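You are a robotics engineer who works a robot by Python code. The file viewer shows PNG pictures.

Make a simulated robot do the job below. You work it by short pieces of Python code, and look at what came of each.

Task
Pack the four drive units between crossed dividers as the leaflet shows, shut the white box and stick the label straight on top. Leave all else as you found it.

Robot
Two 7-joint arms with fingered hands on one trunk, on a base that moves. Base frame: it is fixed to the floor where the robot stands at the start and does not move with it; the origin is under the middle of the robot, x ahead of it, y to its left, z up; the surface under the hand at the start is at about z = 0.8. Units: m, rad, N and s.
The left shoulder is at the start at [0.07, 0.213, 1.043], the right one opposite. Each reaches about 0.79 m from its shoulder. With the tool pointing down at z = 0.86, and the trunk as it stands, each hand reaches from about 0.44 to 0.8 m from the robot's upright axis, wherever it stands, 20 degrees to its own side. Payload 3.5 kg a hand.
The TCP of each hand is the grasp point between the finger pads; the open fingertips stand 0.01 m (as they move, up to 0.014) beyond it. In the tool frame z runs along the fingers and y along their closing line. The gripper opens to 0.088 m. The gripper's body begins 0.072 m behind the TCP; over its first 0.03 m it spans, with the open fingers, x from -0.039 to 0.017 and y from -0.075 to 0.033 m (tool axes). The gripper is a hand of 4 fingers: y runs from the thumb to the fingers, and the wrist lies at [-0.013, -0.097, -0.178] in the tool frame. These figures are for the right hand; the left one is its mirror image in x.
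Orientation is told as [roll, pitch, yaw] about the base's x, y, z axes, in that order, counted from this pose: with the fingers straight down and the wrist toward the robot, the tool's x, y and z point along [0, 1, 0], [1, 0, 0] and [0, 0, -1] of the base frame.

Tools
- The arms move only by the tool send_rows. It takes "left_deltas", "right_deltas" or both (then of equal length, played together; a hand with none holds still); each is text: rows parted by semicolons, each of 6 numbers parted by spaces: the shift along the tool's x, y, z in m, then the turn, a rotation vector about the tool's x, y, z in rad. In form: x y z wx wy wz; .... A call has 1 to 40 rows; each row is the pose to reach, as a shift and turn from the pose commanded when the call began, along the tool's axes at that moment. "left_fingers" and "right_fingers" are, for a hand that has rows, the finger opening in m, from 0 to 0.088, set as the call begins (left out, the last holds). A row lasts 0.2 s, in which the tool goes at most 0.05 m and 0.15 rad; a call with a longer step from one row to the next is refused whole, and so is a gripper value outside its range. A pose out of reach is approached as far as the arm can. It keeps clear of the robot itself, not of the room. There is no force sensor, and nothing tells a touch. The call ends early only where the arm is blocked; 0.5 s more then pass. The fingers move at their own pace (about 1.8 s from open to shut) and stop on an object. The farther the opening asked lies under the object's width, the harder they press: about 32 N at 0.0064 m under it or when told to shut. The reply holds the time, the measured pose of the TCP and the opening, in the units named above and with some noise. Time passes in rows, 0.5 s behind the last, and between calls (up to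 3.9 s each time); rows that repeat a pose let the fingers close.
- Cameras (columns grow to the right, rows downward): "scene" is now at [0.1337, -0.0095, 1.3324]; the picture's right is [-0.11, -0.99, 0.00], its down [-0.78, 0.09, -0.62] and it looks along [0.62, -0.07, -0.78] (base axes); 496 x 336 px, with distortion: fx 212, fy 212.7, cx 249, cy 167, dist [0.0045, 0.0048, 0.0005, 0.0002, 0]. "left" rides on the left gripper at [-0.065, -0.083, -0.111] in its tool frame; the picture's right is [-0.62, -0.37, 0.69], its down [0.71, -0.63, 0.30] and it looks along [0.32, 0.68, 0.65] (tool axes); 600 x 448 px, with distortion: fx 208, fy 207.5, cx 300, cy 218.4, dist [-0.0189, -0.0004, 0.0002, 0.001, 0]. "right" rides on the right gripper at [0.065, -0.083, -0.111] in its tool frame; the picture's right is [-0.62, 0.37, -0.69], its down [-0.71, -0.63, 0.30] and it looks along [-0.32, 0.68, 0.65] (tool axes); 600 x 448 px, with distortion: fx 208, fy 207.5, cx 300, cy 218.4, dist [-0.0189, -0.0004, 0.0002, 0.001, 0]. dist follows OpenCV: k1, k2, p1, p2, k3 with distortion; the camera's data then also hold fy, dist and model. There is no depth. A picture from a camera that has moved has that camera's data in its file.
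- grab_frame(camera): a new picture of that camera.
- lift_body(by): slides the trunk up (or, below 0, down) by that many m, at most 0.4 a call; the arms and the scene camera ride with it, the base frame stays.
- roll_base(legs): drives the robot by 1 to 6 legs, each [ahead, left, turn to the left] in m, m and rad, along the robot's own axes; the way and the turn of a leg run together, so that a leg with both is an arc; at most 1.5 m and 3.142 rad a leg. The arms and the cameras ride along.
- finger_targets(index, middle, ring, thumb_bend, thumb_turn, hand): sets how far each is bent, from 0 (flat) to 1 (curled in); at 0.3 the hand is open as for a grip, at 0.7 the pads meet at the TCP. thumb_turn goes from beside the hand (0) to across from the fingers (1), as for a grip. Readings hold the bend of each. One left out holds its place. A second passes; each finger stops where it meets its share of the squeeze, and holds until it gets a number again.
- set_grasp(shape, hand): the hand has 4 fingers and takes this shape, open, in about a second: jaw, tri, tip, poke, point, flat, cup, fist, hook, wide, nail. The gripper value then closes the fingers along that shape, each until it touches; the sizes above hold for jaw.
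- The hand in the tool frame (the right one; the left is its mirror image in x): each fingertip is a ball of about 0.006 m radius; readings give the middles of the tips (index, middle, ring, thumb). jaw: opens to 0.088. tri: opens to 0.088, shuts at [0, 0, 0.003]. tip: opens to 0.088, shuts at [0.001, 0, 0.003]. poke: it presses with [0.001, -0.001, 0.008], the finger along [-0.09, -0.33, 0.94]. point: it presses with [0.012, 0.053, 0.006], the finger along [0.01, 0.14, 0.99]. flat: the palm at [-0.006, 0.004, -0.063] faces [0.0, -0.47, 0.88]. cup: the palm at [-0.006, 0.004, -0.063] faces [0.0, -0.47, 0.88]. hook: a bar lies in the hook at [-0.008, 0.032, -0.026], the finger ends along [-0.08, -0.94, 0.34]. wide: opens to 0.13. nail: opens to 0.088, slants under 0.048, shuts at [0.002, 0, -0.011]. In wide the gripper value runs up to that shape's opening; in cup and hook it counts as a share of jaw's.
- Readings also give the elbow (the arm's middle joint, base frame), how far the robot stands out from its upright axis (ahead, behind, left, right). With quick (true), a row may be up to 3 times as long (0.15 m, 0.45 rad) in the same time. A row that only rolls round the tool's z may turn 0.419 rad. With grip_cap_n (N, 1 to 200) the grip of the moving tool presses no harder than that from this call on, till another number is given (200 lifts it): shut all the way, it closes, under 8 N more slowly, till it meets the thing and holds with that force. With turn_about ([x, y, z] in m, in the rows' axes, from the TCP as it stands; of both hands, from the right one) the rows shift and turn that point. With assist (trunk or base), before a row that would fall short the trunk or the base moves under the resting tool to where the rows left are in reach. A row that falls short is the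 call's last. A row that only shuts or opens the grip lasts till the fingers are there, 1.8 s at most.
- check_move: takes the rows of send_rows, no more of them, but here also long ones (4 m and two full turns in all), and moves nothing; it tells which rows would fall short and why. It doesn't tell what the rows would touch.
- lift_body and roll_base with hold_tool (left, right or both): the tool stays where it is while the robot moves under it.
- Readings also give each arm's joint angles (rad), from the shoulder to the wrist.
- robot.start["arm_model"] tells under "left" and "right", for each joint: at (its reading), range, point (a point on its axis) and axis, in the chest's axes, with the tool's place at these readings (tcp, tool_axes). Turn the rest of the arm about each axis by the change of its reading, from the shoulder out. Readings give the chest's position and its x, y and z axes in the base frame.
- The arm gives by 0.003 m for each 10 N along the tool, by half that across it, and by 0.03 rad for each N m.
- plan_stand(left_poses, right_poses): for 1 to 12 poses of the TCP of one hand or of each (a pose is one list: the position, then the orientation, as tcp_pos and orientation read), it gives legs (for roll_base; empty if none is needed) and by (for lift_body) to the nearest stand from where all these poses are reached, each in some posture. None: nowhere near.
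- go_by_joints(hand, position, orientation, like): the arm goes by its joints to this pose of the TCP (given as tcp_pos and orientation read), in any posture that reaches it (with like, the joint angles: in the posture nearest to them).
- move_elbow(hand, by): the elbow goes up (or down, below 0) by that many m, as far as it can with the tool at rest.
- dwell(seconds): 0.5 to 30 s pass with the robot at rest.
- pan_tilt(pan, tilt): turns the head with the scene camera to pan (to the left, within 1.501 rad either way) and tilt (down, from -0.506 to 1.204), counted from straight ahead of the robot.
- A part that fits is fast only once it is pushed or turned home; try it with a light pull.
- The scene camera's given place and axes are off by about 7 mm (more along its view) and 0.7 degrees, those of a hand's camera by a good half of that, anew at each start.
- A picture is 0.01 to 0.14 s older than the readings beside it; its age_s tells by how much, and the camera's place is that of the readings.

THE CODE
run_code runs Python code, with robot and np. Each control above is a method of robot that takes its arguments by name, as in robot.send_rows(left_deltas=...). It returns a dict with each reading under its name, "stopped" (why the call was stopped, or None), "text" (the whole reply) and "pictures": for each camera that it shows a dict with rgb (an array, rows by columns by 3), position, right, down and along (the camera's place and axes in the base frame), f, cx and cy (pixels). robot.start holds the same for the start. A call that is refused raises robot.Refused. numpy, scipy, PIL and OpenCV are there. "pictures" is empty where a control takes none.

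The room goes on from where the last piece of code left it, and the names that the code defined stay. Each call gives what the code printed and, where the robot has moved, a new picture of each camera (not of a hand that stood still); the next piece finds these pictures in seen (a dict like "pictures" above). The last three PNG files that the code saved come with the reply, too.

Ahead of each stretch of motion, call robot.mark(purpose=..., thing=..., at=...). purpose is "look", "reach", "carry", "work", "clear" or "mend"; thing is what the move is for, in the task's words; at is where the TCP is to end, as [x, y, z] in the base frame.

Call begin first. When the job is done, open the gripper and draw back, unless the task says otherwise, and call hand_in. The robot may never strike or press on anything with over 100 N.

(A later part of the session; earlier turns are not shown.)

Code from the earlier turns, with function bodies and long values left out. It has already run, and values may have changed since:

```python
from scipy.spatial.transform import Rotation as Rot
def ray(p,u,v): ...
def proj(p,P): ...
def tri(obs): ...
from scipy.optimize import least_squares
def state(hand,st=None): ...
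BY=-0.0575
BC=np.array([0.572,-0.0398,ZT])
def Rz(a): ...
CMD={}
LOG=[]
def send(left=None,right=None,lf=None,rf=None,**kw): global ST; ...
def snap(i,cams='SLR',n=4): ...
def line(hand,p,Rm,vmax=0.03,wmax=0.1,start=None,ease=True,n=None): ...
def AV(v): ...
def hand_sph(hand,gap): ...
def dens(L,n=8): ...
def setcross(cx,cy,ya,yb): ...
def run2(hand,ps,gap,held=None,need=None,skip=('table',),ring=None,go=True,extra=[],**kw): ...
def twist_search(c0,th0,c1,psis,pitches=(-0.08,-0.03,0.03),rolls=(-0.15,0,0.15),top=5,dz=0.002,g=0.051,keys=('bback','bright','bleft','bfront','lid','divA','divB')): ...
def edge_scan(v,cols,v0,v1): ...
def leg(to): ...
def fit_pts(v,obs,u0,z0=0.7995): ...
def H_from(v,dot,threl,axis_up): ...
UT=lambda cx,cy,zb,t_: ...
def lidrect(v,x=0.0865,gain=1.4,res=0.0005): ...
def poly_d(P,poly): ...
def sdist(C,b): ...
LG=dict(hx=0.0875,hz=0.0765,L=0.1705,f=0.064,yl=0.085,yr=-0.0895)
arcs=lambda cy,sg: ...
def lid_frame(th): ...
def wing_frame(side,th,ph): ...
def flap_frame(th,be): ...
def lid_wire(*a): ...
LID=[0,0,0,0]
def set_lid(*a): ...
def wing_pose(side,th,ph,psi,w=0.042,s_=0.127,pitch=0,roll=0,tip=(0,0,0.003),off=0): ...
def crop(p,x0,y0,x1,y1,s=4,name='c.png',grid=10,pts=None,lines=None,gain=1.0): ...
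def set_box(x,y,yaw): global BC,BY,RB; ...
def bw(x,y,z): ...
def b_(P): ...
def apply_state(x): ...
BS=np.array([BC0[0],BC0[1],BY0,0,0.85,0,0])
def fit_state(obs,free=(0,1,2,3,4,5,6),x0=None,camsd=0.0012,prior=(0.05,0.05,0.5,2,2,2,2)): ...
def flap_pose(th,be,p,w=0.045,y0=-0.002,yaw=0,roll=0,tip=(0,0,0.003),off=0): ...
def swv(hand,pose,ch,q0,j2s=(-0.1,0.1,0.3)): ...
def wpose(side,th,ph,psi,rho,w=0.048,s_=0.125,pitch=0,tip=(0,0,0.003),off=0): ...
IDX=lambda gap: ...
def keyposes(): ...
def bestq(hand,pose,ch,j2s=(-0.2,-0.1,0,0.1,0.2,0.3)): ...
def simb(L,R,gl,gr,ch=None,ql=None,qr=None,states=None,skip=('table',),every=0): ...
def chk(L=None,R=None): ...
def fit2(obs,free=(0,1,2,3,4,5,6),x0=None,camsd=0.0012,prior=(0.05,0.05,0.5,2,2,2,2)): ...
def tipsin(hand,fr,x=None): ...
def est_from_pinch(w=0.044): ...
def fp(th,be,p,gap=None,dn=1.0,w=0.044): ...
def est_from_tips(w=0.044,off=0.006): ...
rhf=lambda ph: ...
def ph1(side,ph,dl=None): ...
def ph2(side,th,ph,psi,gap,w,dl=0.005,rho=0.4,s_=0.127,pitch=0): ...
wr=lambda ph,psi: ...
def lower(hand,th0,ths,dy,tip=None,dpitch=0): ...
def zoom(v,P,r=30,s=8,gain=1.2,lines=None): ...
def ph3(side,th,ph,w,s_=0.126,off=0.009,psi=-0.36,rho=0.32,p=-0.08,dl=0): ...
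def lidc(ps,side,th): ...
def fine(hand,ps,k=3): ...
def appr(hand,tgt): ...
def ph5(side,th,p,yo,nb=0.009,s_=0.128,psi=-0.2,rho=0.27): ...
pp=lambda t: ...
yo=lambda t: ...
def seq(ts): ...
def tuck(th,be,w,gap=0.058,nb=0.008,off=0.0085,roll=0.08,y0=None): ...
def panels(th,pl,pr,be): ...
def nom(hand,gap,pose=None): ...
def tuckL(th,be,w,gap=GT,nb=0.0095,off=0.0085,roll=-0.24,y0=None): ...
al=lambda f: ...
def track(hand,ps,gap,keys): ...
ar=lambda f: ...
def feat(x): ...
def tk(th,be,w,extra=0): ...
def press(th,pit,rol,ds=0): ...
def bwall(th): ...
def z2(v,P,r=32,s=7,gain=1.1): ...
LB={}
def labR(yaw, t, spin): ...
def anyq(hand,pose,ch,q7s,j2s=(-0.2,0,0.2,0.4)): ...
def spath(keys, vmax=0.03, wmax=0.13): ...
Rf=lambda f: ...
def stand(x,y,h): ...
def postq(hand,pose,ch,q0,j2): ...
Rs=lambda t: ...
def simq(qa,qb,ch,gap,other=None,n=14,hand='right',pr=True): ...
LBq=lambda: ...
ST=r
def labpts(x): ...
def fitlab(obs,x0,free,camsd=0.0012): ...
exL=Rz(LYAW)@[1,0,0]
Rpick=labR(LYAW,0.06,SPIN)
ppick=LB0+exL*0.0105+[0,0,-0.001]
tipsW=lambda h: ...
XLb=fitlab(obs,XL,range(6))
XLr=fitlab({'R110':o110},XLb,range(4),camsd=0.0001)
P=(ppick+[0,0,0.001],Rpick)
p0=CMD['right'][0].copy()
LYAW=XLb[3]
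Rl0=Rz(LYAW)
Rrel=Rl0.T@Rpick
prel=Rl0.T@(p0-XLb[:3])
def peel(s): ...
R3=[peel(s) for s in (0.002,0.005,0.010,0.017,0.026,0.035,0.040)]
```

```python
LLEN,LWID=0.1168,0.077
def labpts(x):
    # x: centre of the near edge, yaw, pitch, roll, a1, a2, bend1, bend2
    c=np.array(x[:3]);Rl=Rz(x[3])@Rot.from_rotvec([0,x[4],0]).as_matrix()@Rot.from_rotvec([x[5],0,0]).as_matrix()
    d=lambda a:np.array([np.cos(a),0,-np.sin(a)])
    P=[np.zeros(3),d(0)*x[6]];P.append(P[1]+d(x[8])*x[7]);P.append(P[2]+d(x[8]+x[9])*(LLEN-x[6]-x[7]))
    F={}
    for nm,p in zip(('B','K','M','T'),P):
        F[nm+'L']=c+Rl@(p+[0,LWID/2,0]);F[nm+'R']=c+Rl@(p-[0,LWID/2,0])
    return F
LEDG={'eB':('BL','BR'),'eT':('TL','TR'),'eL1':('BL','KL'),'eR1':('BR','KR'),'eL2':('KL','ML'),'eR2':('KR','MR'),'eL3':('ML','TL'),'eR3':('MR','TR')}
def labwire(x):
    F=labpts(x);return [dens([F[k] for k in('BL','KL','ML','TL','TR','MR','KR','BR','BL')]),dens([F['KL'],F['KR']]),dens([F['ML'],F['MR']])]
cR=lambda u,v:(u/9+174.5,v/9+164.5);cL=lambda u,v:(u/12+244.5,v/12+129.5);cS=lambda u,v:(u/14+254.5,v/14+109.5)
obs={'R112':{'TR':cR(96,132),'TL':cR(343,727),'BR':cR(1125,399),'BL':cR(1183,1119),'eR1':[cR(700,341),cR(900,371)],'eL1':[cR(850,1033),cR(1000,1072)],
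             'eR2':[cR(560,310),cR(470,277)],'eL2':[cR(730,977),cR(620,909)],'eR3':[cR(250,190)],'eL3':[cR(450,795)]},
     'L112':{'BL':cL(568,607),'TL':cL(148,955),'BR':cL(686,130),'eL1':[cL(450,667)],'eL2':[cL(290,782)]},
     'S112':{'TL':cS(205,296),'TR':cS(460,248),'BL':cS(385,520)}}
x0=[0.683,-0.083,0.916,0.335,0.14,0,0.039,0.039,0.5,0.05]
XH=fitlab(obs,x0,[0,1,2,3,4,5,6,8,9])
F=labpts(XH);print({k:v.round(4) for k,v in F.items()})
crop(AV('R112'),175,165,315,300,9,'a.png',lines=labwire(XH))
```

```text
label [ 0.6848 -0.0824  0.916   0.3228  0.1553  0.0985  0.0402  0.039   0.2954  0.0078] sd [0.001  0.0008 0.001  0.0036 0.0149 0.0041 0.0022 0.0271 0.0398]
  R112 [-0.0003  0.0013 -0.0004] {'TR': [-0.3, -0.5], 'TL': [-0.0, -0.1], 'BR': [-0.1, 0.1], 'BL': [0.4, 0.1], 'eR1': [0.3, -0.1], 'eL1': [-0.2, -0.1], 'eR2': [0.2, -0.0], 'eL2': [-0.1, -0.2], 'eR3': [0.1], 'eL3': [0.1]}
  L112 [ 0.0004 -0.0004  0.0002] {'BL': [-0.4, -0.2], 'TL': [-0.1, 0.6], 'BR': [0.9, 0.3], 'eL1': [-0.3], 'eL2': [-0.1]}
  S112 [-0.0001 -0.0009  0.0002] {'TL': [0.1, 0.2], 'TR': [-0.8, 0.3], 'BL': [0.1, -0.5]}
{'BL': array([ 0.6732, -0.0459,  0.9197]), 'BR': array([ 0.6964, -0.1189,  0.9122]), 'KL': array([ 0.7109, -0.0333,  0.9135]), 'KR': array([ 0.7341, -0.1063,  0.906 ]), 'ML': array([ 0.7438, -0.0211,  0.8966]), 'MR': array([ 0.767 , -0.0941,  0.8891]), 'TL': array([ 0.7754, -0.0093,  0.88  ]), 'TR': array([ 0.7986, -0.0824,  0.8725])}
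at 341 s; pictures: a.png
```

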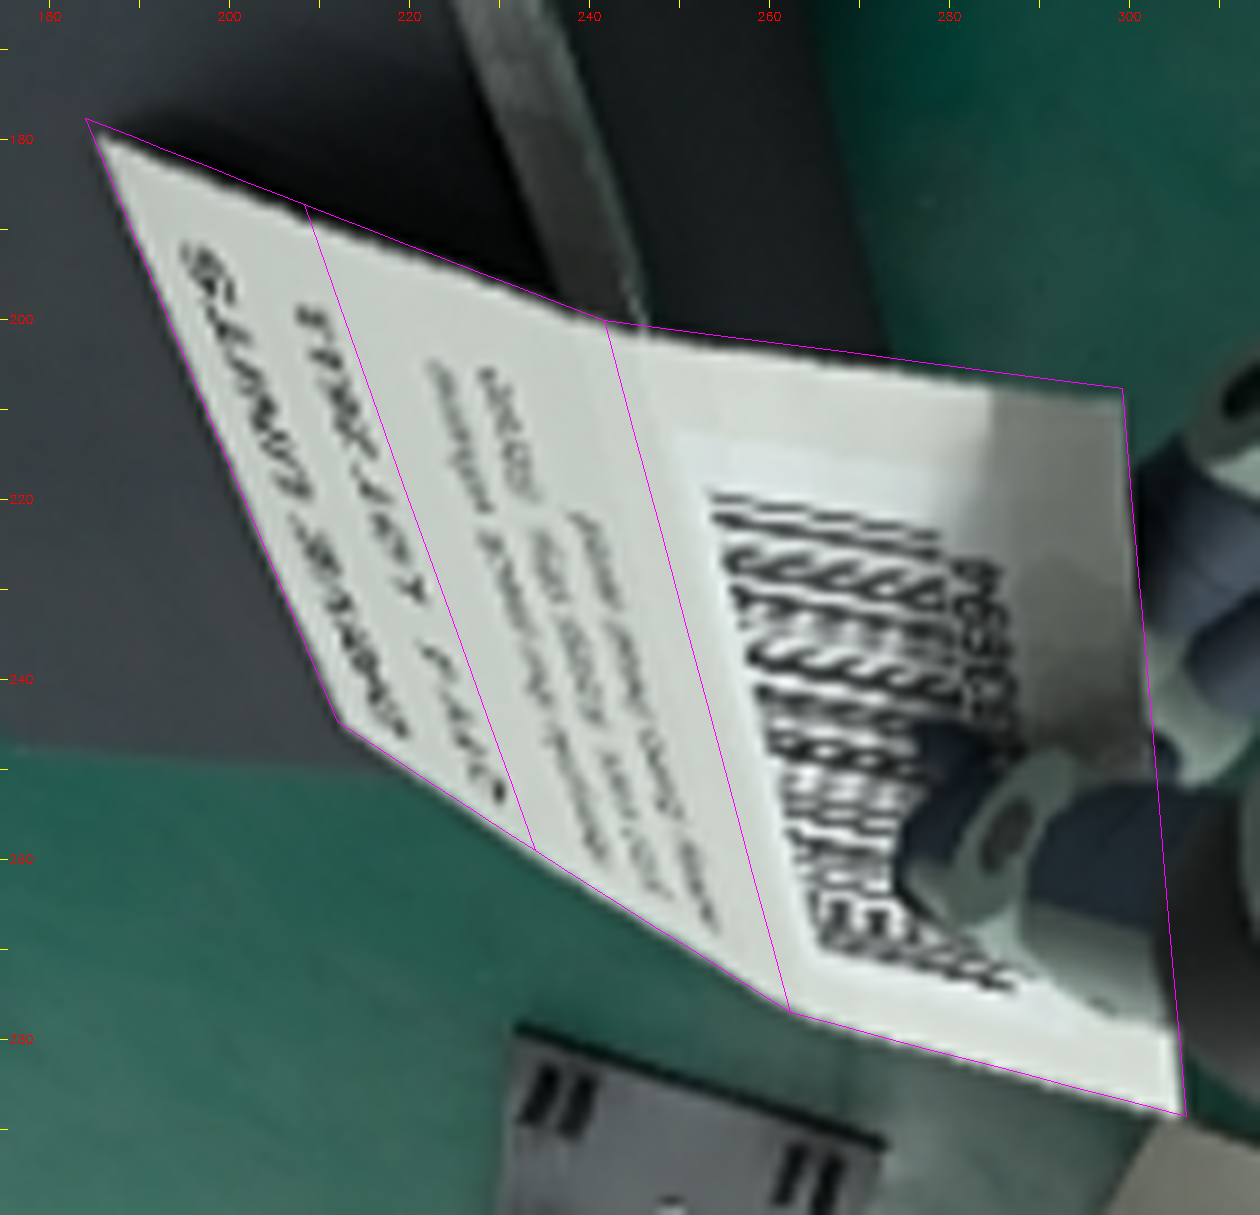

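```python
def Rlab(yaw,t,roll=0): return Rz(yaw)@Rot.from_rotvec([0,t,0]).as_matrix()@Rot.from_rotvec([roll,0,0]).as_matrix()
pc,Rc=CMD['right'];Rl=Rlab(*XH[3:6]);Rrel=Rl.T@Rc;prel=Rl.T@(pc-XH[:3]);print(prel)
def handfor(pB,yaw,t): # near-edge centre pB
    Rl=Rlab(yaw,t);return (np.array(pB)+Rl@prel,Rl@Rrel)
ZL=0.8735-BC[2];print(BC,ZL)
hov=handfor(bw(-0.030,-0.002,ZL+0.095),BY,0.25)
R4=spath([CMD['right'],(pc+[-0.008,-0.003,0.022],handfor([0,0,0],XH[3]-0.02,0.16)[1]),(pc+[-0.055,0.003,0.052],handfor([0,0,0],XH[3]-0.17,0.18)[1]),hov],0.028,0.1)
print(len(R4),hov[0])
ql,qr=simb([CMD['left']],R4,0.0,0.0,skip=('table','label'))
for t,hh in((0.3,0.027),(0.4,0.025),(0.5,0.024),(0.6,0.024)):
    fin=handfor(bw(-0.053,-0.002,ZL+hh),BY,t);print('t',t,b_(fin[0]).round(4),'kink',hh-0.04*np.sin(t))
    simb([CMD['left']],line('right',*fin,start=hov),0.0,0.0,ql=ql,qr=qr,skip=('table','label'))
t=chk(None,R4)
```

```text
[ 0.0092  0.0004 -0.0007]
[ 0.542 -0.053  0.797] 0.07650000000000001
10 [ 0.5214 -0.0477  0.9656]
left {'leaflet': (0.0514, 37, 0), 'lid': (0.0834, 0, 0), 'bleft': (0.0854, 7, 0), 'wingL': (0.0861, 0, 9), 'uFL': (0.0965, 0, 0)} margin 0.55
right {'lid': (0.0306, 14, 0), 'bback': (0.0352, 14, 0), 'uRR': (0.0495, 14, 0), 'bar': (0.0544, 0, 0), 'wingR': (0.0553, 33, 0)} margin 0.16
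hands (0.078, (0, 7), 7) elbow y -0.206 [ 2.03  0.17  0.63  1.97  0.23  0.39 -0.44] [ 2.13 -0.08  0.13  2.36 -0.23  0.81  2.77]
t 0.3 [-0.0444 -0.0016  0.1001] kink 0.015179191733546418
left {'leaflet': (0.0514, 37, 0), 'lid': (0.0834, 0, 0), 'bleft': (0.0854, 7, 0), 'wingL': (0.0861, 0, 3), 'uFL': (0.0965, 0, 0)} margin 0.55
right {'lid': (0.0052, 3, 3), 'flap': (0.012, 4, 3), 'bfront': (0.0126, 11, 3), 'uFR': (0.0143, 3, 3), 'uFL': (0.0213, 7, 3)} margin 0.17
hands (0.084, (0, 7), 0) elbow y -0.144 [ 2.03  0.17  0.63  1.97  0.23  0.39 -0.44] [ 1.86 -0.02  0.16  2.24 -0.23  0.89  2.67]
t 0.4 [-0.0447 -0.0016  0.0973] kink 0.00942326630765398
left {'leaflet': (0.0514, 37, 0), 'lid': (0.0834, 0, 0), 'bleft': (0.0854, 7, 0), 'wingL': (0.0861, 0, 3), 'uFL': (0.0965, 0, 0)} margin 0.55
right {'lid': (0.0047, 3, 3), 'flap': (0.0117, 10, 3), 'bfront': (0.0128, 10, 3), 'uFR': (0.0139, 3, 3), 'uFL': (0.019, 7, 3)} margin 0.18
hands (0.084, (0, 7), 0) elbow y -0.149 [ 2.03  0.17  0.63  1.97  0.23  0.39 -0.44] [ 1.9  -0.    0.15  2.22 -0.23  0.73  2.71]
t 0.5 [-0.0452 -0.0016  0.0955] kink 0.004822978455831881
left {'leaflet': (0.0514, 37, 0), 'lid': (0.0834, 0, 0), 'bleft': (0.0854, 7, 0), 'wingL': (0.0861, 0, 3), 'uFL': (0.0965, 0, 0)} margin 0.55
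right {'lid': (0.0042, 0, 3), 'flap': (0.0127, 10, 3), 'bfront': (0.0136, 10, 3), 'uFR': (0.0143, 2, 3), 'uFL': (0.0179, 7, 3)} margin 0.18
hands (0.084, (0, 7), 0) elbow y -0.154 [ 2.03  0.17  0.63  1.97  0.23  0.39 -0.44] [ 1.93  0.02  0.15  2.19 -0.23  0.58  2.75]
t 0.6 [-0.0458 -0.0016  0.0947] kink 0.0014143010641985837
left {'leaflet': (0.0514, 37, 0), 'lid': (0.0834, 0, 0), 'bleft': (0.0854, 7, 0), 'wingL': (0.0861, 0, 4), 'uFL': (0.0965, 0, 0)} margin 0.55
right {'lid': (0.0033, 0, 4), 'flap': (0.0144, 3, 4), 'uFR': (0.0149, 1, 4), 'bfront': (0.0156, 10, 4), 'uFL': (0.0177, 7, 4)} margin 0.18
hands (0.084, (0, 7), 0) elbow y -0.163 [ 2.03  0.17  0.63  1.97  0.23  0.39 -0.44] [ 1.96  0.05  0.15  2.16 -0.23  0.42  2.78]
every row is in reach
right fingertips at the last pose, as now bent (base frame): [[0.525, -0.054, 0.962], [0.521, -0.037, 0.965], [0.467, -0.044, 0.987], [0.525, -0.045, 0.971]]
at 343 s; pictures: scene
```

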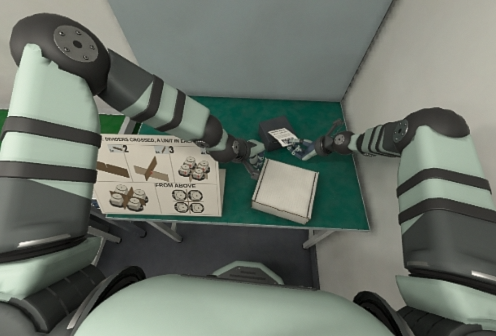

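```python
hov=handfor(bw(-0.028,-0.002,ZL+0.095),BY,0.33)
R4=spath([CMD['right'],(pc+[-0.008,-0.003,0.022],handfor([0,0,0],XH[3]-0.02,0.16)[1]),(pc+[-0.055,0.003,0.050],handfor([0,0,0],XH[3]-0.17,0.2)[1]),hov],0.025,0.09)
print(len(R4))
if chk(None,R4).startswith('every'):
    robot.mark(purpose='carry',thing='label',at=[float(v) for v in hov[0]])
    send(None,R4)
    print(ST['right_fingertips'])
    snap(113,'SLR',3)
    for k in('R113','L113'):
        crop(AV(k),0,0,600,448,2,k+'.png',grid=20)
```

```text
11
every row is in reach
right fingertips at the last pose, as now bent (base frame): [[0.526, -0.054, 0.962], [0.524, -0.041, 0.963], [0.47, -0.045, 0.99], [0.527, -0.047, 0.97]]
t 348.3 stopped None chest [0.1127, 0.0969, 1.268]
right [0.525, -0.0482, 0.9655] [-0.361, 1.185, 3.089] gap 0.0002 q [2.182, -0.094, 0.093, 2.337, -0.291, 0.663, 2.793] elbow [0.4137, -0.1152, 1.4119]
 err right [0.002  0.     0.0006] [ 0.    -0.002  0.004]
[[0.0068, 0.0018, 0.0019], [-0.0059, 0.0018, 0.0032], [-0.0211, -0.003, -0.0545], [0.0003, -0.0063, 0.0025]]
at 351 s; pictures: scene, right, R113.png, L113.png
```

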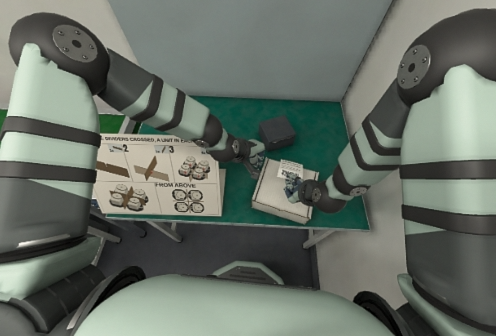

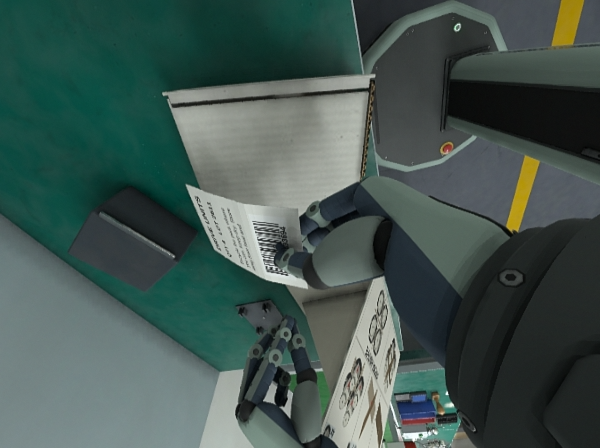

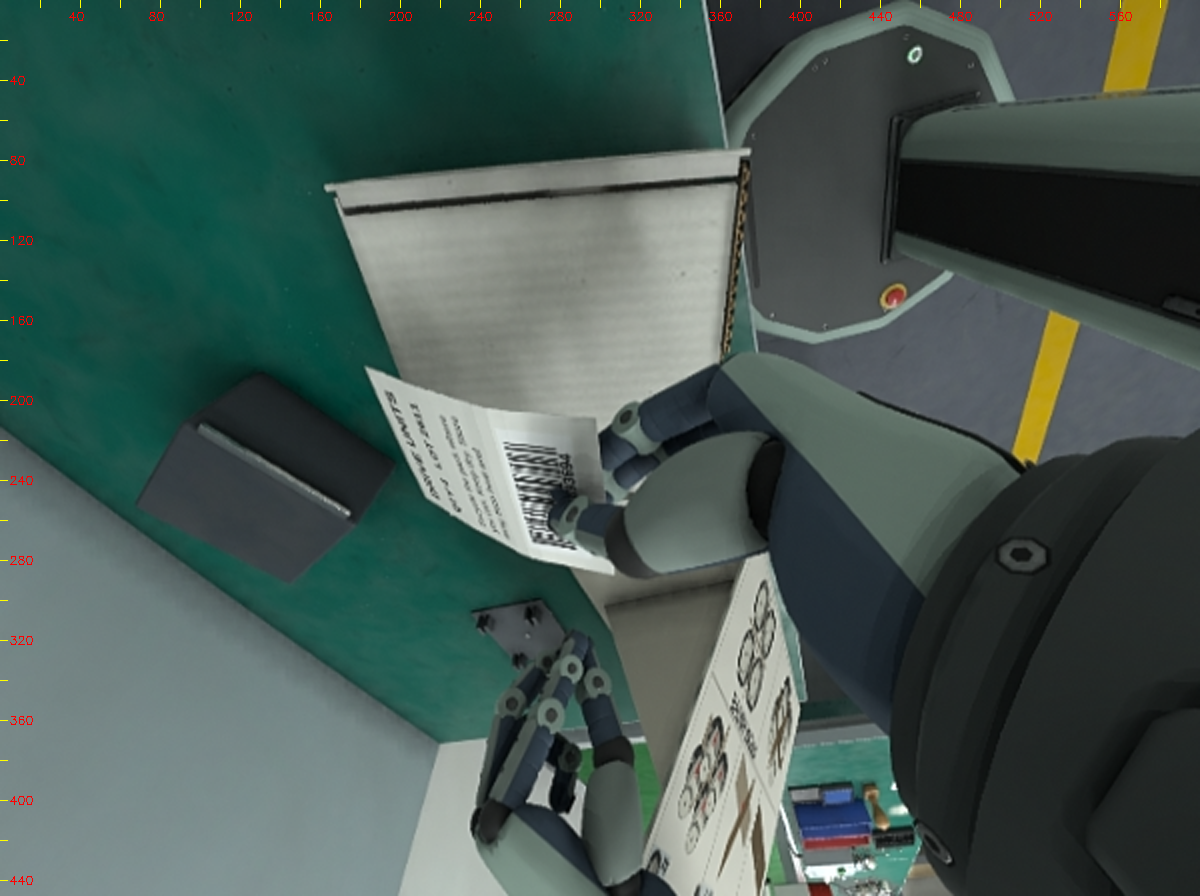

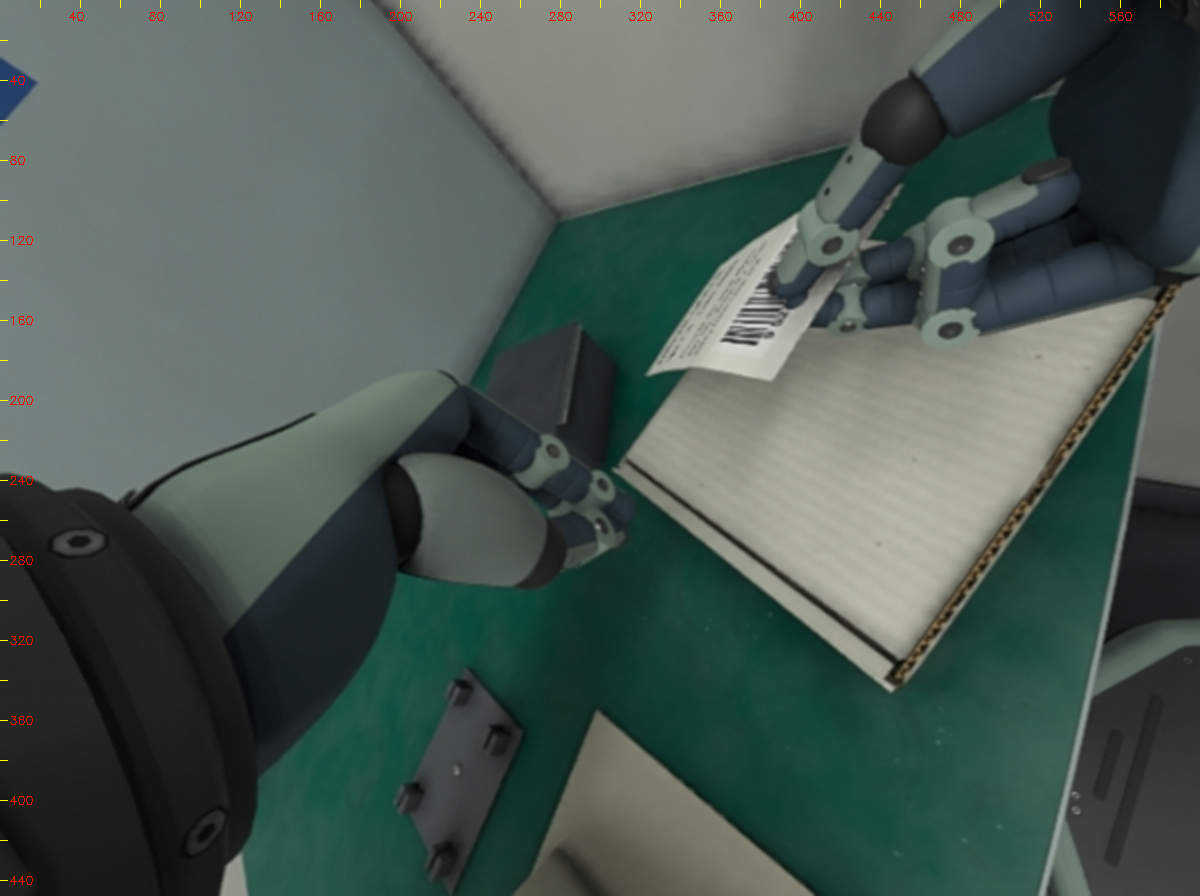

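```python
crop(AV('R113'),175,165,315,300,9,'a.png')
crop(AV('L113'),310,80,460,200,8,'b.png')
crop(AV('S113'),240,150,330,230,12,'c.png')
```

```text
at 351 s; pictures: a.png, b.png, c.png
```

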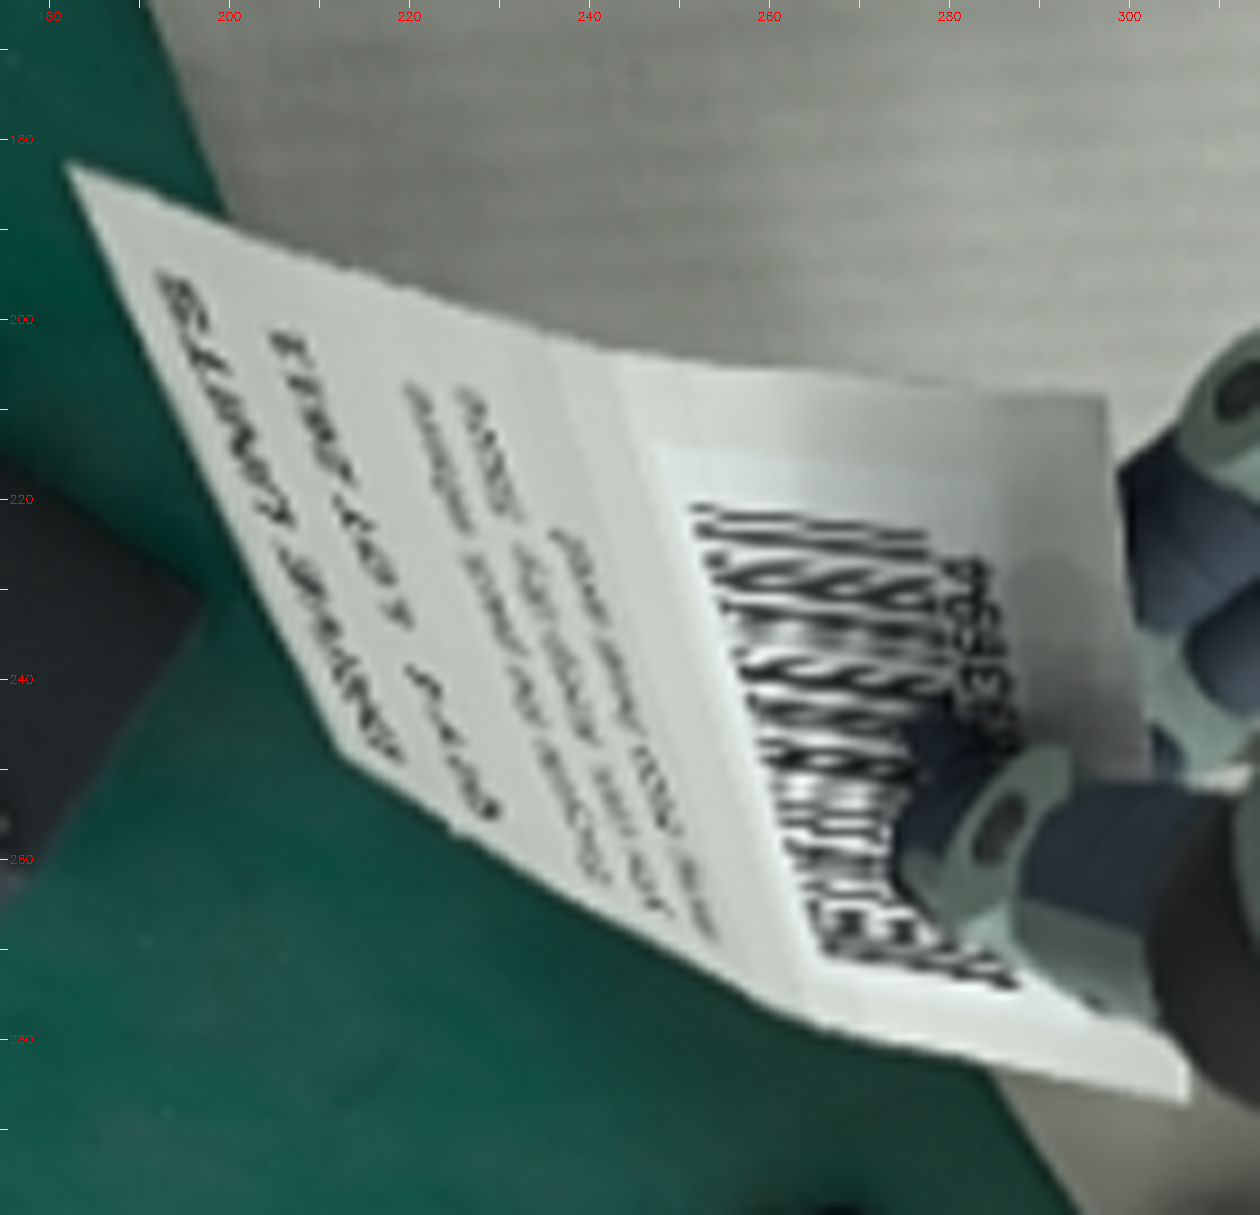

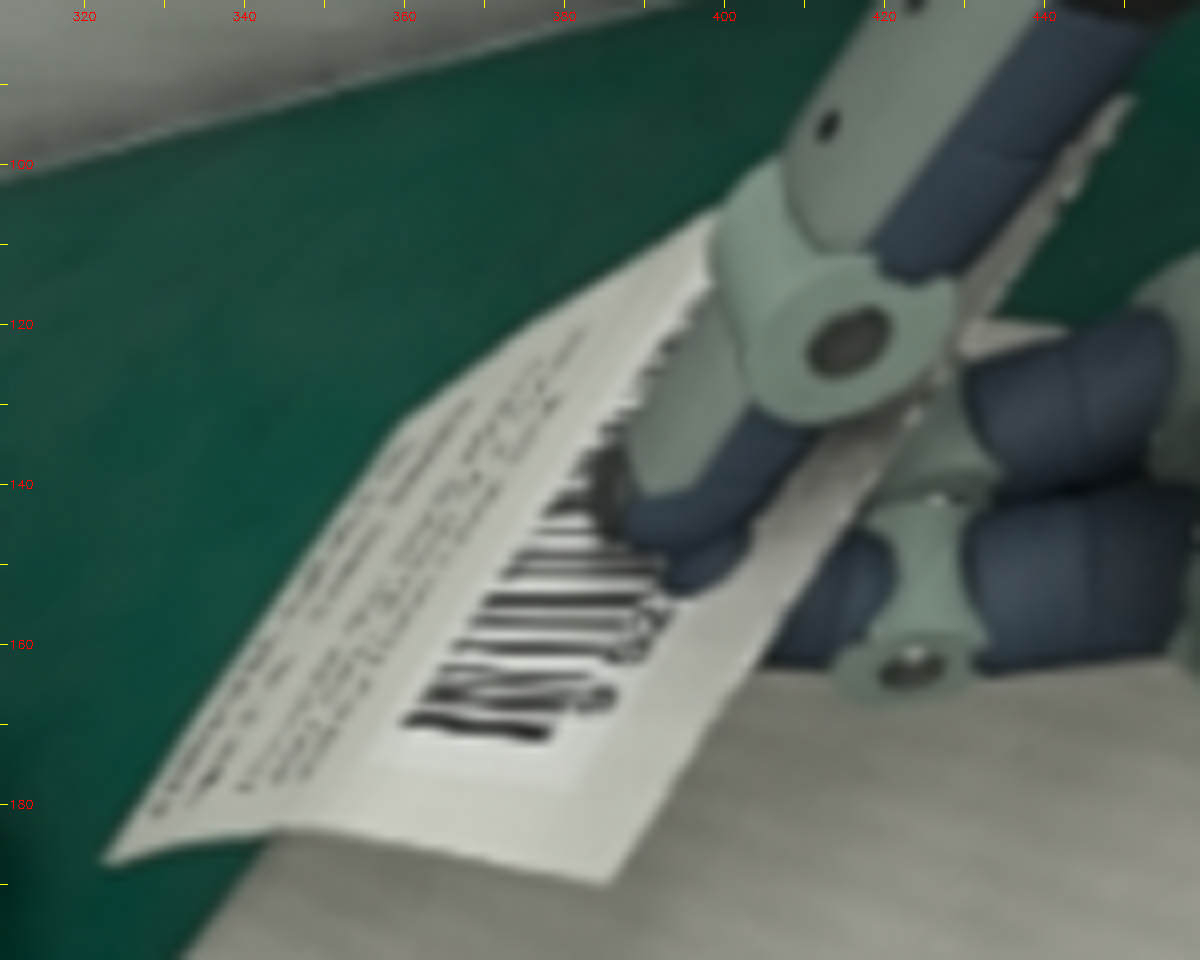

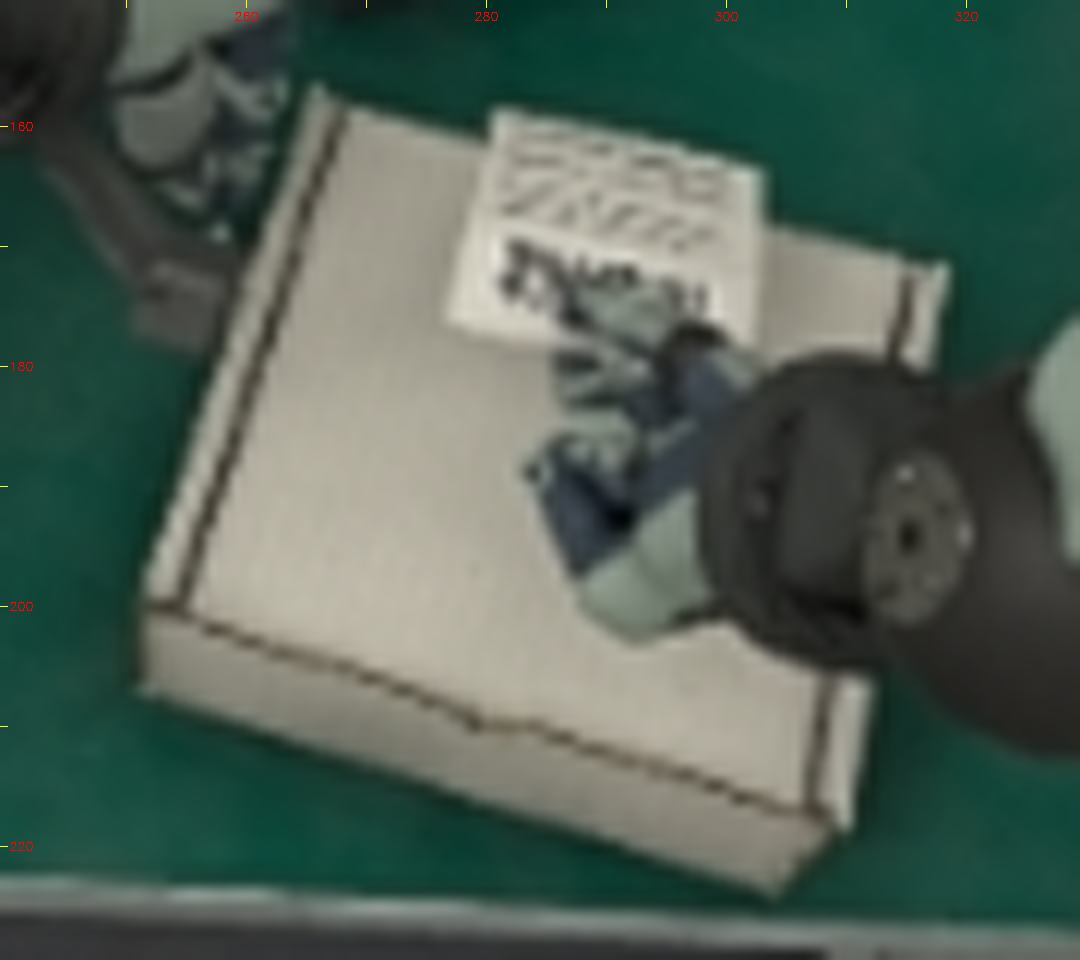

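```python
crop(AV('R113'),155,60,385,200,6,'a.png')
crop(AV('L113'),295,130,600,360,4,'b.png')
```

```text
at 351 s; pictures: a.png, b.png
```

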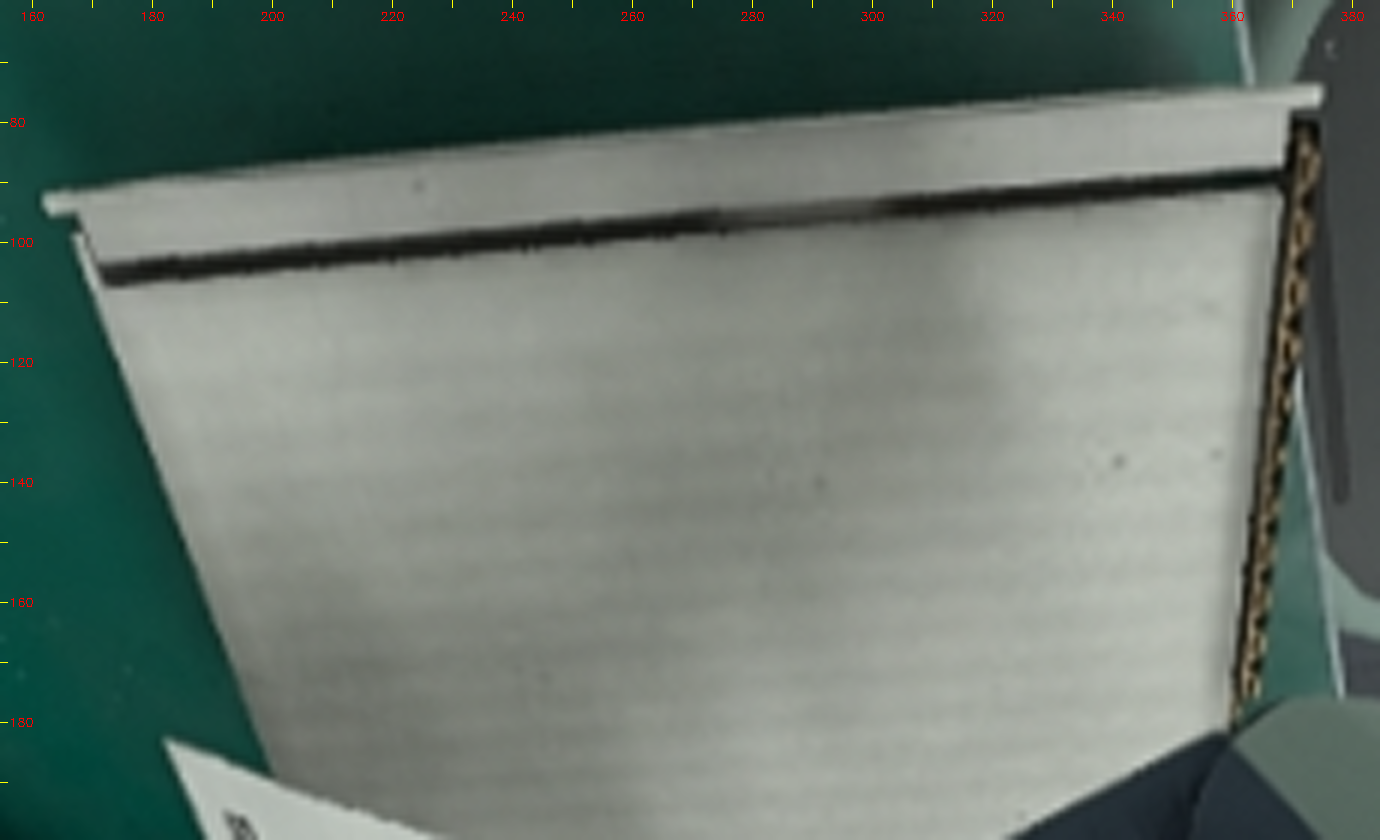

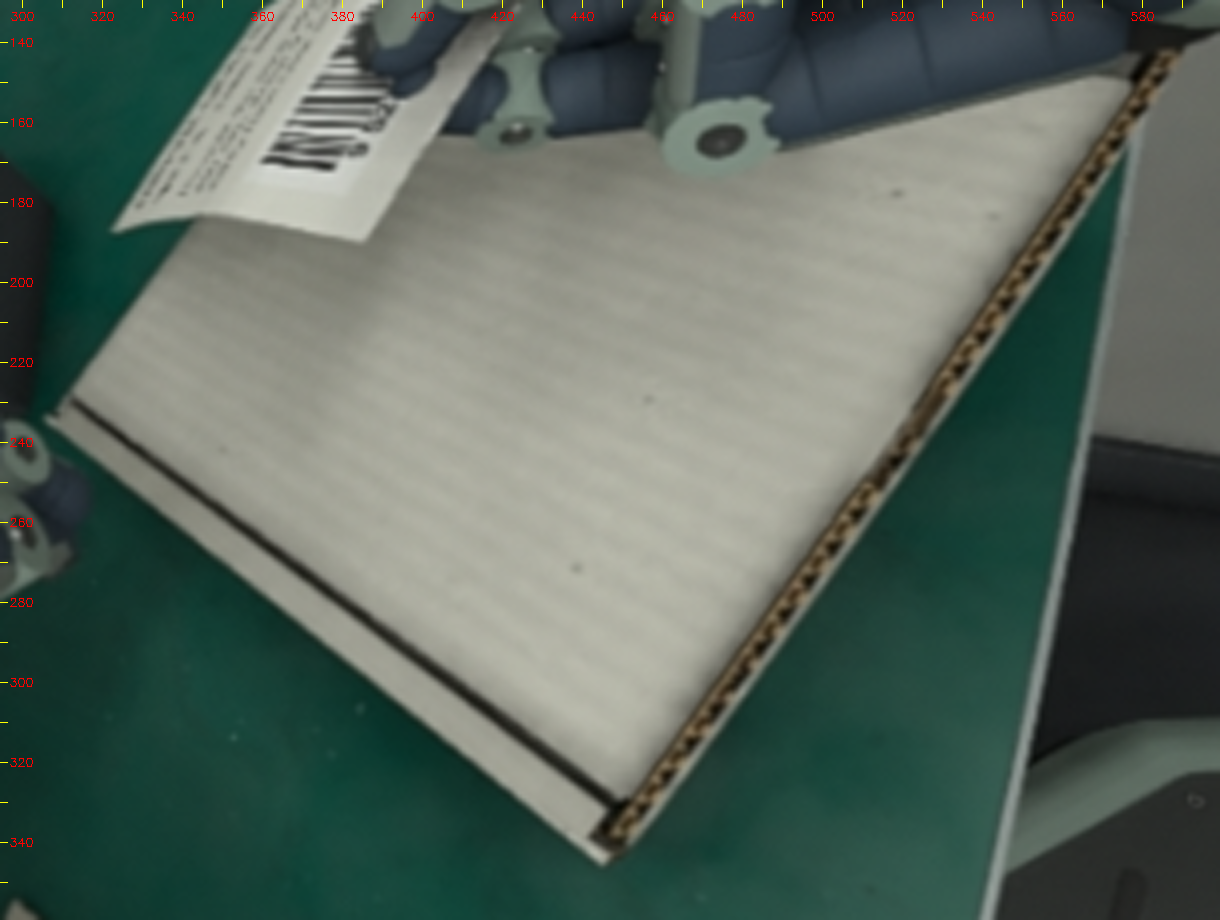

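```python
def boxpts(y): # cx,cy,yaw,z,half length,half width
    return {k:np.array([y[0],y[1],y[3]])+Rz(y[2])@[sx*y[4],sy*y[5],0] for k,sx,sy in(('BLo',1,1),('BRo',1,-1),('FLo',-1,1),('FRo',-1,-1))}
def fitjoint(obs,x0,y0,freex,freey=range(6),camsd=0.0012,rotsd=0.003):
    x0=np.array(x0,float);y0=np.array(y0,float);fx=list(freex);fy=list(freey);n=len(fx);m=len(fy);vs=list(obs);cams={v:AV(v) for v in vs}
    RY={v:{k:[np.ravel(ray(cams[v],*uv)) for uv in o] for k,o in obs[v].items() if k in LEDG} for v in vs}
    def res(F,v,d):
        R={};c=np.array(cams[v]['position']);fo=cams[v]['f'];Q=Rot.from_rotvec(d[3:]).as_matrix();T=lambda P:c+Q@(P-c)+d[:3]
        for k,o in obs[v].items():
            if k in LEDG:
                nrm=np.cross(T(F[LEDG[k][0]])-c,T(F[LEDG[k][1]])-c);nrm/=np.linalg.norm(nrm);R[k]=np.array([fo*(r_@nrm)/np.linalg.norm(r_) for r_ in RY[v][k]])
            else: R[k]=proj(cams[v],T(F[k]))[0]-o
        return R
    def un(z):
        x=x0.copy();x[fx]=z[:n];y=y0.copy();y[fy]=z[n:n+m];return x,y,{**labpts(x),**boxpts(y)}
    def f(z):
        x,y,F=un(z);r=[]
        for i,v in enumerate(vs):
            d=z[n+m+6*i:n+m+6*i+6];r+=[np.concatenate(list(res(F,v,d).values()))/(0.35 if v[0]=='S' else 0.5),d[:3]/camsd,d[3:]/rotsd]
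        return np.concatenate(r)
    s=least_squares(f,np.r_[x0[fx],y0[fy],np.zeros(6*len(vs))],x_scale=0.01,loss='soft_l1');x,y,F=un(s.x);sd=np.sqrt(np.diag(np.linalg.pinv(s.jac.T@s.jac)))
    print('label',x.round(4),'sd',sd[:n].round(4));print('box',y.round(4),'sd',sd[n:n+m].round(4))
    for i,v in enumerate(vs):
        d=s.x[n+m+6*i:n+m+6*i+6];print(' ',v,d.round(4),{k:r_.round(1).tolist() for k,r_ in res(F,v,d).items()})
    return x,y
cL=lambda u,v:(u/8+309.5,v/8+79.5);cS=lambda u,v:(u/12+239.5,v/12+149.5)
obs={'R113':{'TR':cR(63,158),'TL':cR(338,754),'BR':cR(1107,396),'BL':cR(1191,1106),'eR1':[cR(700,363),cR(900,380)],'eL1':[cR(870,1039),cR(1000,1066)],
             'eR2':[cR(530,326),cR(450,301)],'eL2':[cR(730,989),cR(620,922)],'eR3':[cR(230,215)],'eL3':[cR(450,830)],'BRo':(161.3,91.5),'FRo':(375.2,73.5)},
     'L113':{'BL':cL(610,886),'TL':cL(98,866),'BR':cL(1140,93),'TR':cL(398,424),'eL1':[cL(450,853)],'eL2':[cL(240,836)],'eR2':[cL(560,305)],'BLo':(305.5,234.3),'FLo':(445.3,346)},
     'S113':{'TL':cS(494,106),'TR':cS(765,170),'BL':cS(443,324),'BLo':(265.8,156.6),'BRo':(318.7,171.3),'FRo':(310.5,218.8)},
     'L108':{'BRo':(391.3,116),'FRo':(593.8,135),'BLo':(305.3,234.5),'FLo':(444.8,346.5)}}
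x0=[0.515,-0.045,0.968,BY,0.33,0,0.04,0.039,0.3,0.03]
XH,YB=fitjoint(obs,x0,[0.542,-0.053,BY,0.872,0.09,0.1,],[0,1,2,3,4,5,6,8,9])
print({k:b_(v).round(4) for k,v in labpts(XH).items()})
for a,b in((('R113',341.2,136.5),('L113',518.8,177.7)),(('R113',357.3,135.2),('L113',543,183.7)),(('R113',291.2,140.2),('L108',457.5,164))):
    print(tri([(AV(a[0]),*a[1:]),(AV(b[0]),*b[1:])]))
```

```text
label [ 0.5137 -0.045   0.9685 -0.2982  0.2656 -0.0121  0.0384  0.039   0.3125  0.0347] sd [0.001  0.0009 0.001  0.0038 0.0182 0.0048 0.0027 0.0374 0.0467]
box [ 0.5394 -0.0557 -0.3245  0.8701  0.0906  0.1002] sd [0.0012 0.0009 0.0024 0.0014 0.0005 0.0004]
  R113 [ 0.0011  0.0012 -0.0007  0.0011  0.0036 -0.0042] {'TR': [-0.2, 0.4], 'TL': [-0.3, -0.3], 'BR': [0.2, -0.3], 'BL': [0.6, -0.1], 'eR1': [-0.2, -0.3], 'eL1': [0.4, 0.2], 'eR2': [0.2, 0.1], 'eL2': [-0.3, 0.2], 'eR3': [1.0], 'eL3': [-0.6], 'BRo': [-0.1, 0.1], 'FRo': [-0.1, 0.0]}
  L113 [-0.0001 -0.0005  0.0002 -0.0006 -0.0032  0.0006] {'BL': [-0.5, 0.1], 'TL': [0.4, -0.3], 'BR': [-0.0, -0.2], 'TR': [0.1, 0.4], 'eL1': [0.2], 'eL2': [-0.0], 'eR2': [0.3], 'BLo': [0.0, -0.2], 'FLo': [0.1, 0.1]}
  S113 [ 0.0001 -0.0001  0.0002 -0.0009 -0.0016  0.0005] {'TL': [0.4, 0.1], 'TR': [-0.3, 0.0], 'BL': [0.0, -0.2], 'BLo': [-0.2, 0.1], 'BRo': [0.2, 0.2], 'FRo': [-0.1, -0.0]}
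  L108 [-0.0012 -0.0003  0.0002 -0.0004 -0.0007  0.0001] {'BRo': [-0.2, 0.4], 'FRo': [0.2, -0.1], 'BLo': [0.3, 0.1], 'FLo': [-0.3, -0.1]}
{'BL': array([-0.0306,  0.0369,  0.171 ]), 'BR': array([-0.0281, -0.0401,  0.1719]), 'KL': array([0.0065, 0.038 , 0.1609]), 'KR': array([ 0.009 , -0.039 ,  0.1618]), 'ML': array([0.0392, 0.0388, 0.1396]), 'MR': array([ 0.0416, -0.0382,  0.1405]), 'TL': array([0.0714, 0.0395, 0.117 ]), 'TR': array([ 0.0738, -0.0374,  0.1179])}
(array([ 0.4614, -0.0828,  0.8689]), [0.0001, 0.0001])
(array([ 0.4469, -0.0779,  0.8679]), [0.0, 0.0])
(array([ 0.5053, -0.098 ,  0.8705]), [0.0007, 0.0007])
at 351 s; pictures: none, as the robot has not moved
```

```python
for r in LOG[-16:-6]:
    try:
        p,Rm=state('left',r);T=p+np.array(r['left_fingertips'])@Rm.T
        print(r['clock'],[np.r_[b_(T[i])[:2],T[i][2]-0.006].round(4).tolist() for i in(0,1,3)])
    except Exception as e: print(e)
print(BS,LID,LG)
```

```text
293.1 [[-0.0006, 0.097, 0.9219], [-0.0024, 0.1103, 0.9199], [-0.0601, 0.0958, 0.9023]]
295.9 [[-0.0391, 0.0072, 0.9664], [-0.039, 0.0229, 0.9627], [-0.1086, 0.0139, 0.9648]]
299.7 [[-0.0389, 0.0078, 0.9661], [-0.0388, 0.0236, 0.9624], [-0.1106, 0.0139, 0.9643]]
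301.6 [[-0.0108, 0.0082, 0.9514], [-0.0122, 0.0242, 0.9477], [-0.0825, 0.0163, 0.9355]]
303.5 [[-0.0106, 0.0096, 0.9299], [-0.0115, 0.0256, 0.9261], [-0.0775, 0.017, 0.9073]]
304.8 [[-0.0199, 0.0092, 0.917], [-0.0203, 0.0252, 0.9131], [-0.0831, 0.0166, 0.8836]]
307.1 [[-0.0315, 0.0125, 0.8753], [-0.0311, 0.0261, 0.8739], [-0.0991, 0.0182, 0.8723]]
307.8 [[-0.0307, 0.0098, 0.8727], [-0.0298, 0.025, 0.8724], [-0.0995, 0.0161, 0.8696]]
308.6 [[-0.031, 0.0116, 0.8934], [-0.0303, 0.026, 0.8918], [-0.0998, 0.0179, 0.8905]]
310.1 [[-0.0745, 0.0117, 0.956], [-0.0722, 0.0257, 0.9544], [-0.1076, 0.0289, 0.9566]]
[ 0.542  -0.053  -0.3272  1.585   1.575   1.575   1.58  ] [np.float64(1.585), np.float64(1.575), np.float64(1.575), np.float64(1.58)] {'hx': 0.0875, 'hz': 0.0765, 'L': 0.1705, 'f': 0.064, 'yl': 0.085, 'yr': -0.0895}
at 351 s; pictures: none, as the robot has not moved
```

```python
BS[0],BS[1],BS[2]=YB[0],YB[1],YB[2];BS[3]=1.60
apply_state(BS); print(BC,BY)
zl=lambda x:0.8715+0.03*(x+0.03)
pc,Rc=CMD['right'];Rl=Rlab(XH[3],0.28,XH[5]);Rrel=Rl.T@Rc;prel=Rl.T@(pc-XH[:3]);print(prel)
XT=0.0594
def lay(t,th,dz=0): 
    x=XT-0.0384*np.cos(t)-0.0784*np.cos(th);z=zl(XT)+0.0784*np.sin(th)+0.0384*np.sin(t)+dz
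    p=bw(x,0,0);p[2]=z;return handfor(p,BY,t)
keys=[CMD['right'],lay(0.29,0.62,0.012),lay(0.30,0.62),lay(0.37,0.4),lay(0.44,0.2),lay(0.5,0.04)]
print([b_(k[0]).round(4) for k in keys])
R5=spath(keys,0.009,0.05);print(len(R5))
ql,qr=simb([CMD['left']],R5,0.0,0.0,skip=('table','label'))
C,rad=hand_sph('right',0.0);C=R5[-1][0]+C@R5[-1][1].T;print(np.sort(C[:,2]-rad-zl(b_(C)[:,0]))[:5])
t=chk(None,R5)
```

```text
[ 0.5394 -0.0557  0.797 ] -0.3245361210773958
[ 0.0105 -0.0003 -0.0007]
[array([-0.0179,  0.0018,  0.1679]), array([-0.0314, -0.0003,  0.142 ]), array([-0.0313, -0.0003,  0.1303]), array([-0.0391, -0.0003,  0.1171]), array([-0.043 , -0.0003,  0.104 ]), array([-0.0438, -0.0003,  0.0931])]
11
left {'leaflet': (0.0514, 37, 0), 'lid': (0.0852, 0, 10), 'bleft': (0.0859, 7, 10), 'wingL': (0.0877, 0, 10), 'uRL': (0.0976, 0, 10)} margin 0.56
right {'lid': (0.0036, 0, 10), 'uFR': (0.0126, 2, 10), 'bfront': (0.0133, 10, 10), 'flap': (0.0146, 10, 10), 'uFL': (0.0154, 7, 10)} margin 0.18
hands (0.082, (0, 7), 0) elbow y -0.173 [ 2.03  0.17  0.63  1.96  0.24  0.38 -0.44] [ 1.93  0.09  0.19  2.18 -0.17  0.51  2.76]
[0.0052 0.0067 0.0073 0.0079 0.009 ]
every row is in reach
right fingertips at the last pose, as now bent (base frame): [[0.5, -0.048, 0.886], [0.498, -0.035, 0.89], [0.451, -0.04, 0.926], [0.503, -0.042, 0.894]]
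at 353 s; pictures: scene
```

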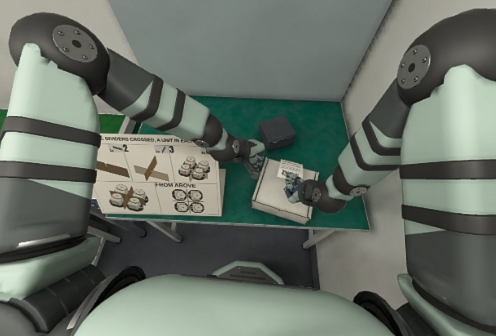

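```python
robot.mark(purpose='carry',thing='label',at=[float(v) for v in R5[-1][0]])
send(None,R5)
print(ST['right_fingertips'])
snap(114,'SLR',3)
tgt=[dens([np.r_[bw(x,y,0)[:2],zl(x)] for x,y in((-0.0574,0.0385),(0.0594,0.0385),(0.0594,-0.0385),(-0.0574,-0.0385),(-0.0574,0.0385))])]
crop(AV('R114'),100,60,400,330,4,'a.png',lines=tgt)
crop(AV('L114'),295,100,600,360,4,'b.png',lines=tgt)
```

```text
t 355.6 stopped None chest [0.1123, 0.0962, 1.2702]
right [0.4966, -0.0431, 0.8907] [-0.472, 0.969, 2.955] gap 0.0002 q [1.951, -0.068, 0.07, 2.187, -0.332, 0.536, 2.827] elbow [0.4425, -0.13, 1.3557]
 err right [-0.0012 -0.0011  0.0006] [ 0.    -0.    -0.001]
[[0.0068, 0.0018, 0.0019], [-0.0064, 0.001, 0.0039], [-0.0211, -0.003, -0.0545], [0.0003, -0.0063, 0.0025]]
at 358 s; pictures: scene, right, a.png, b.png
```

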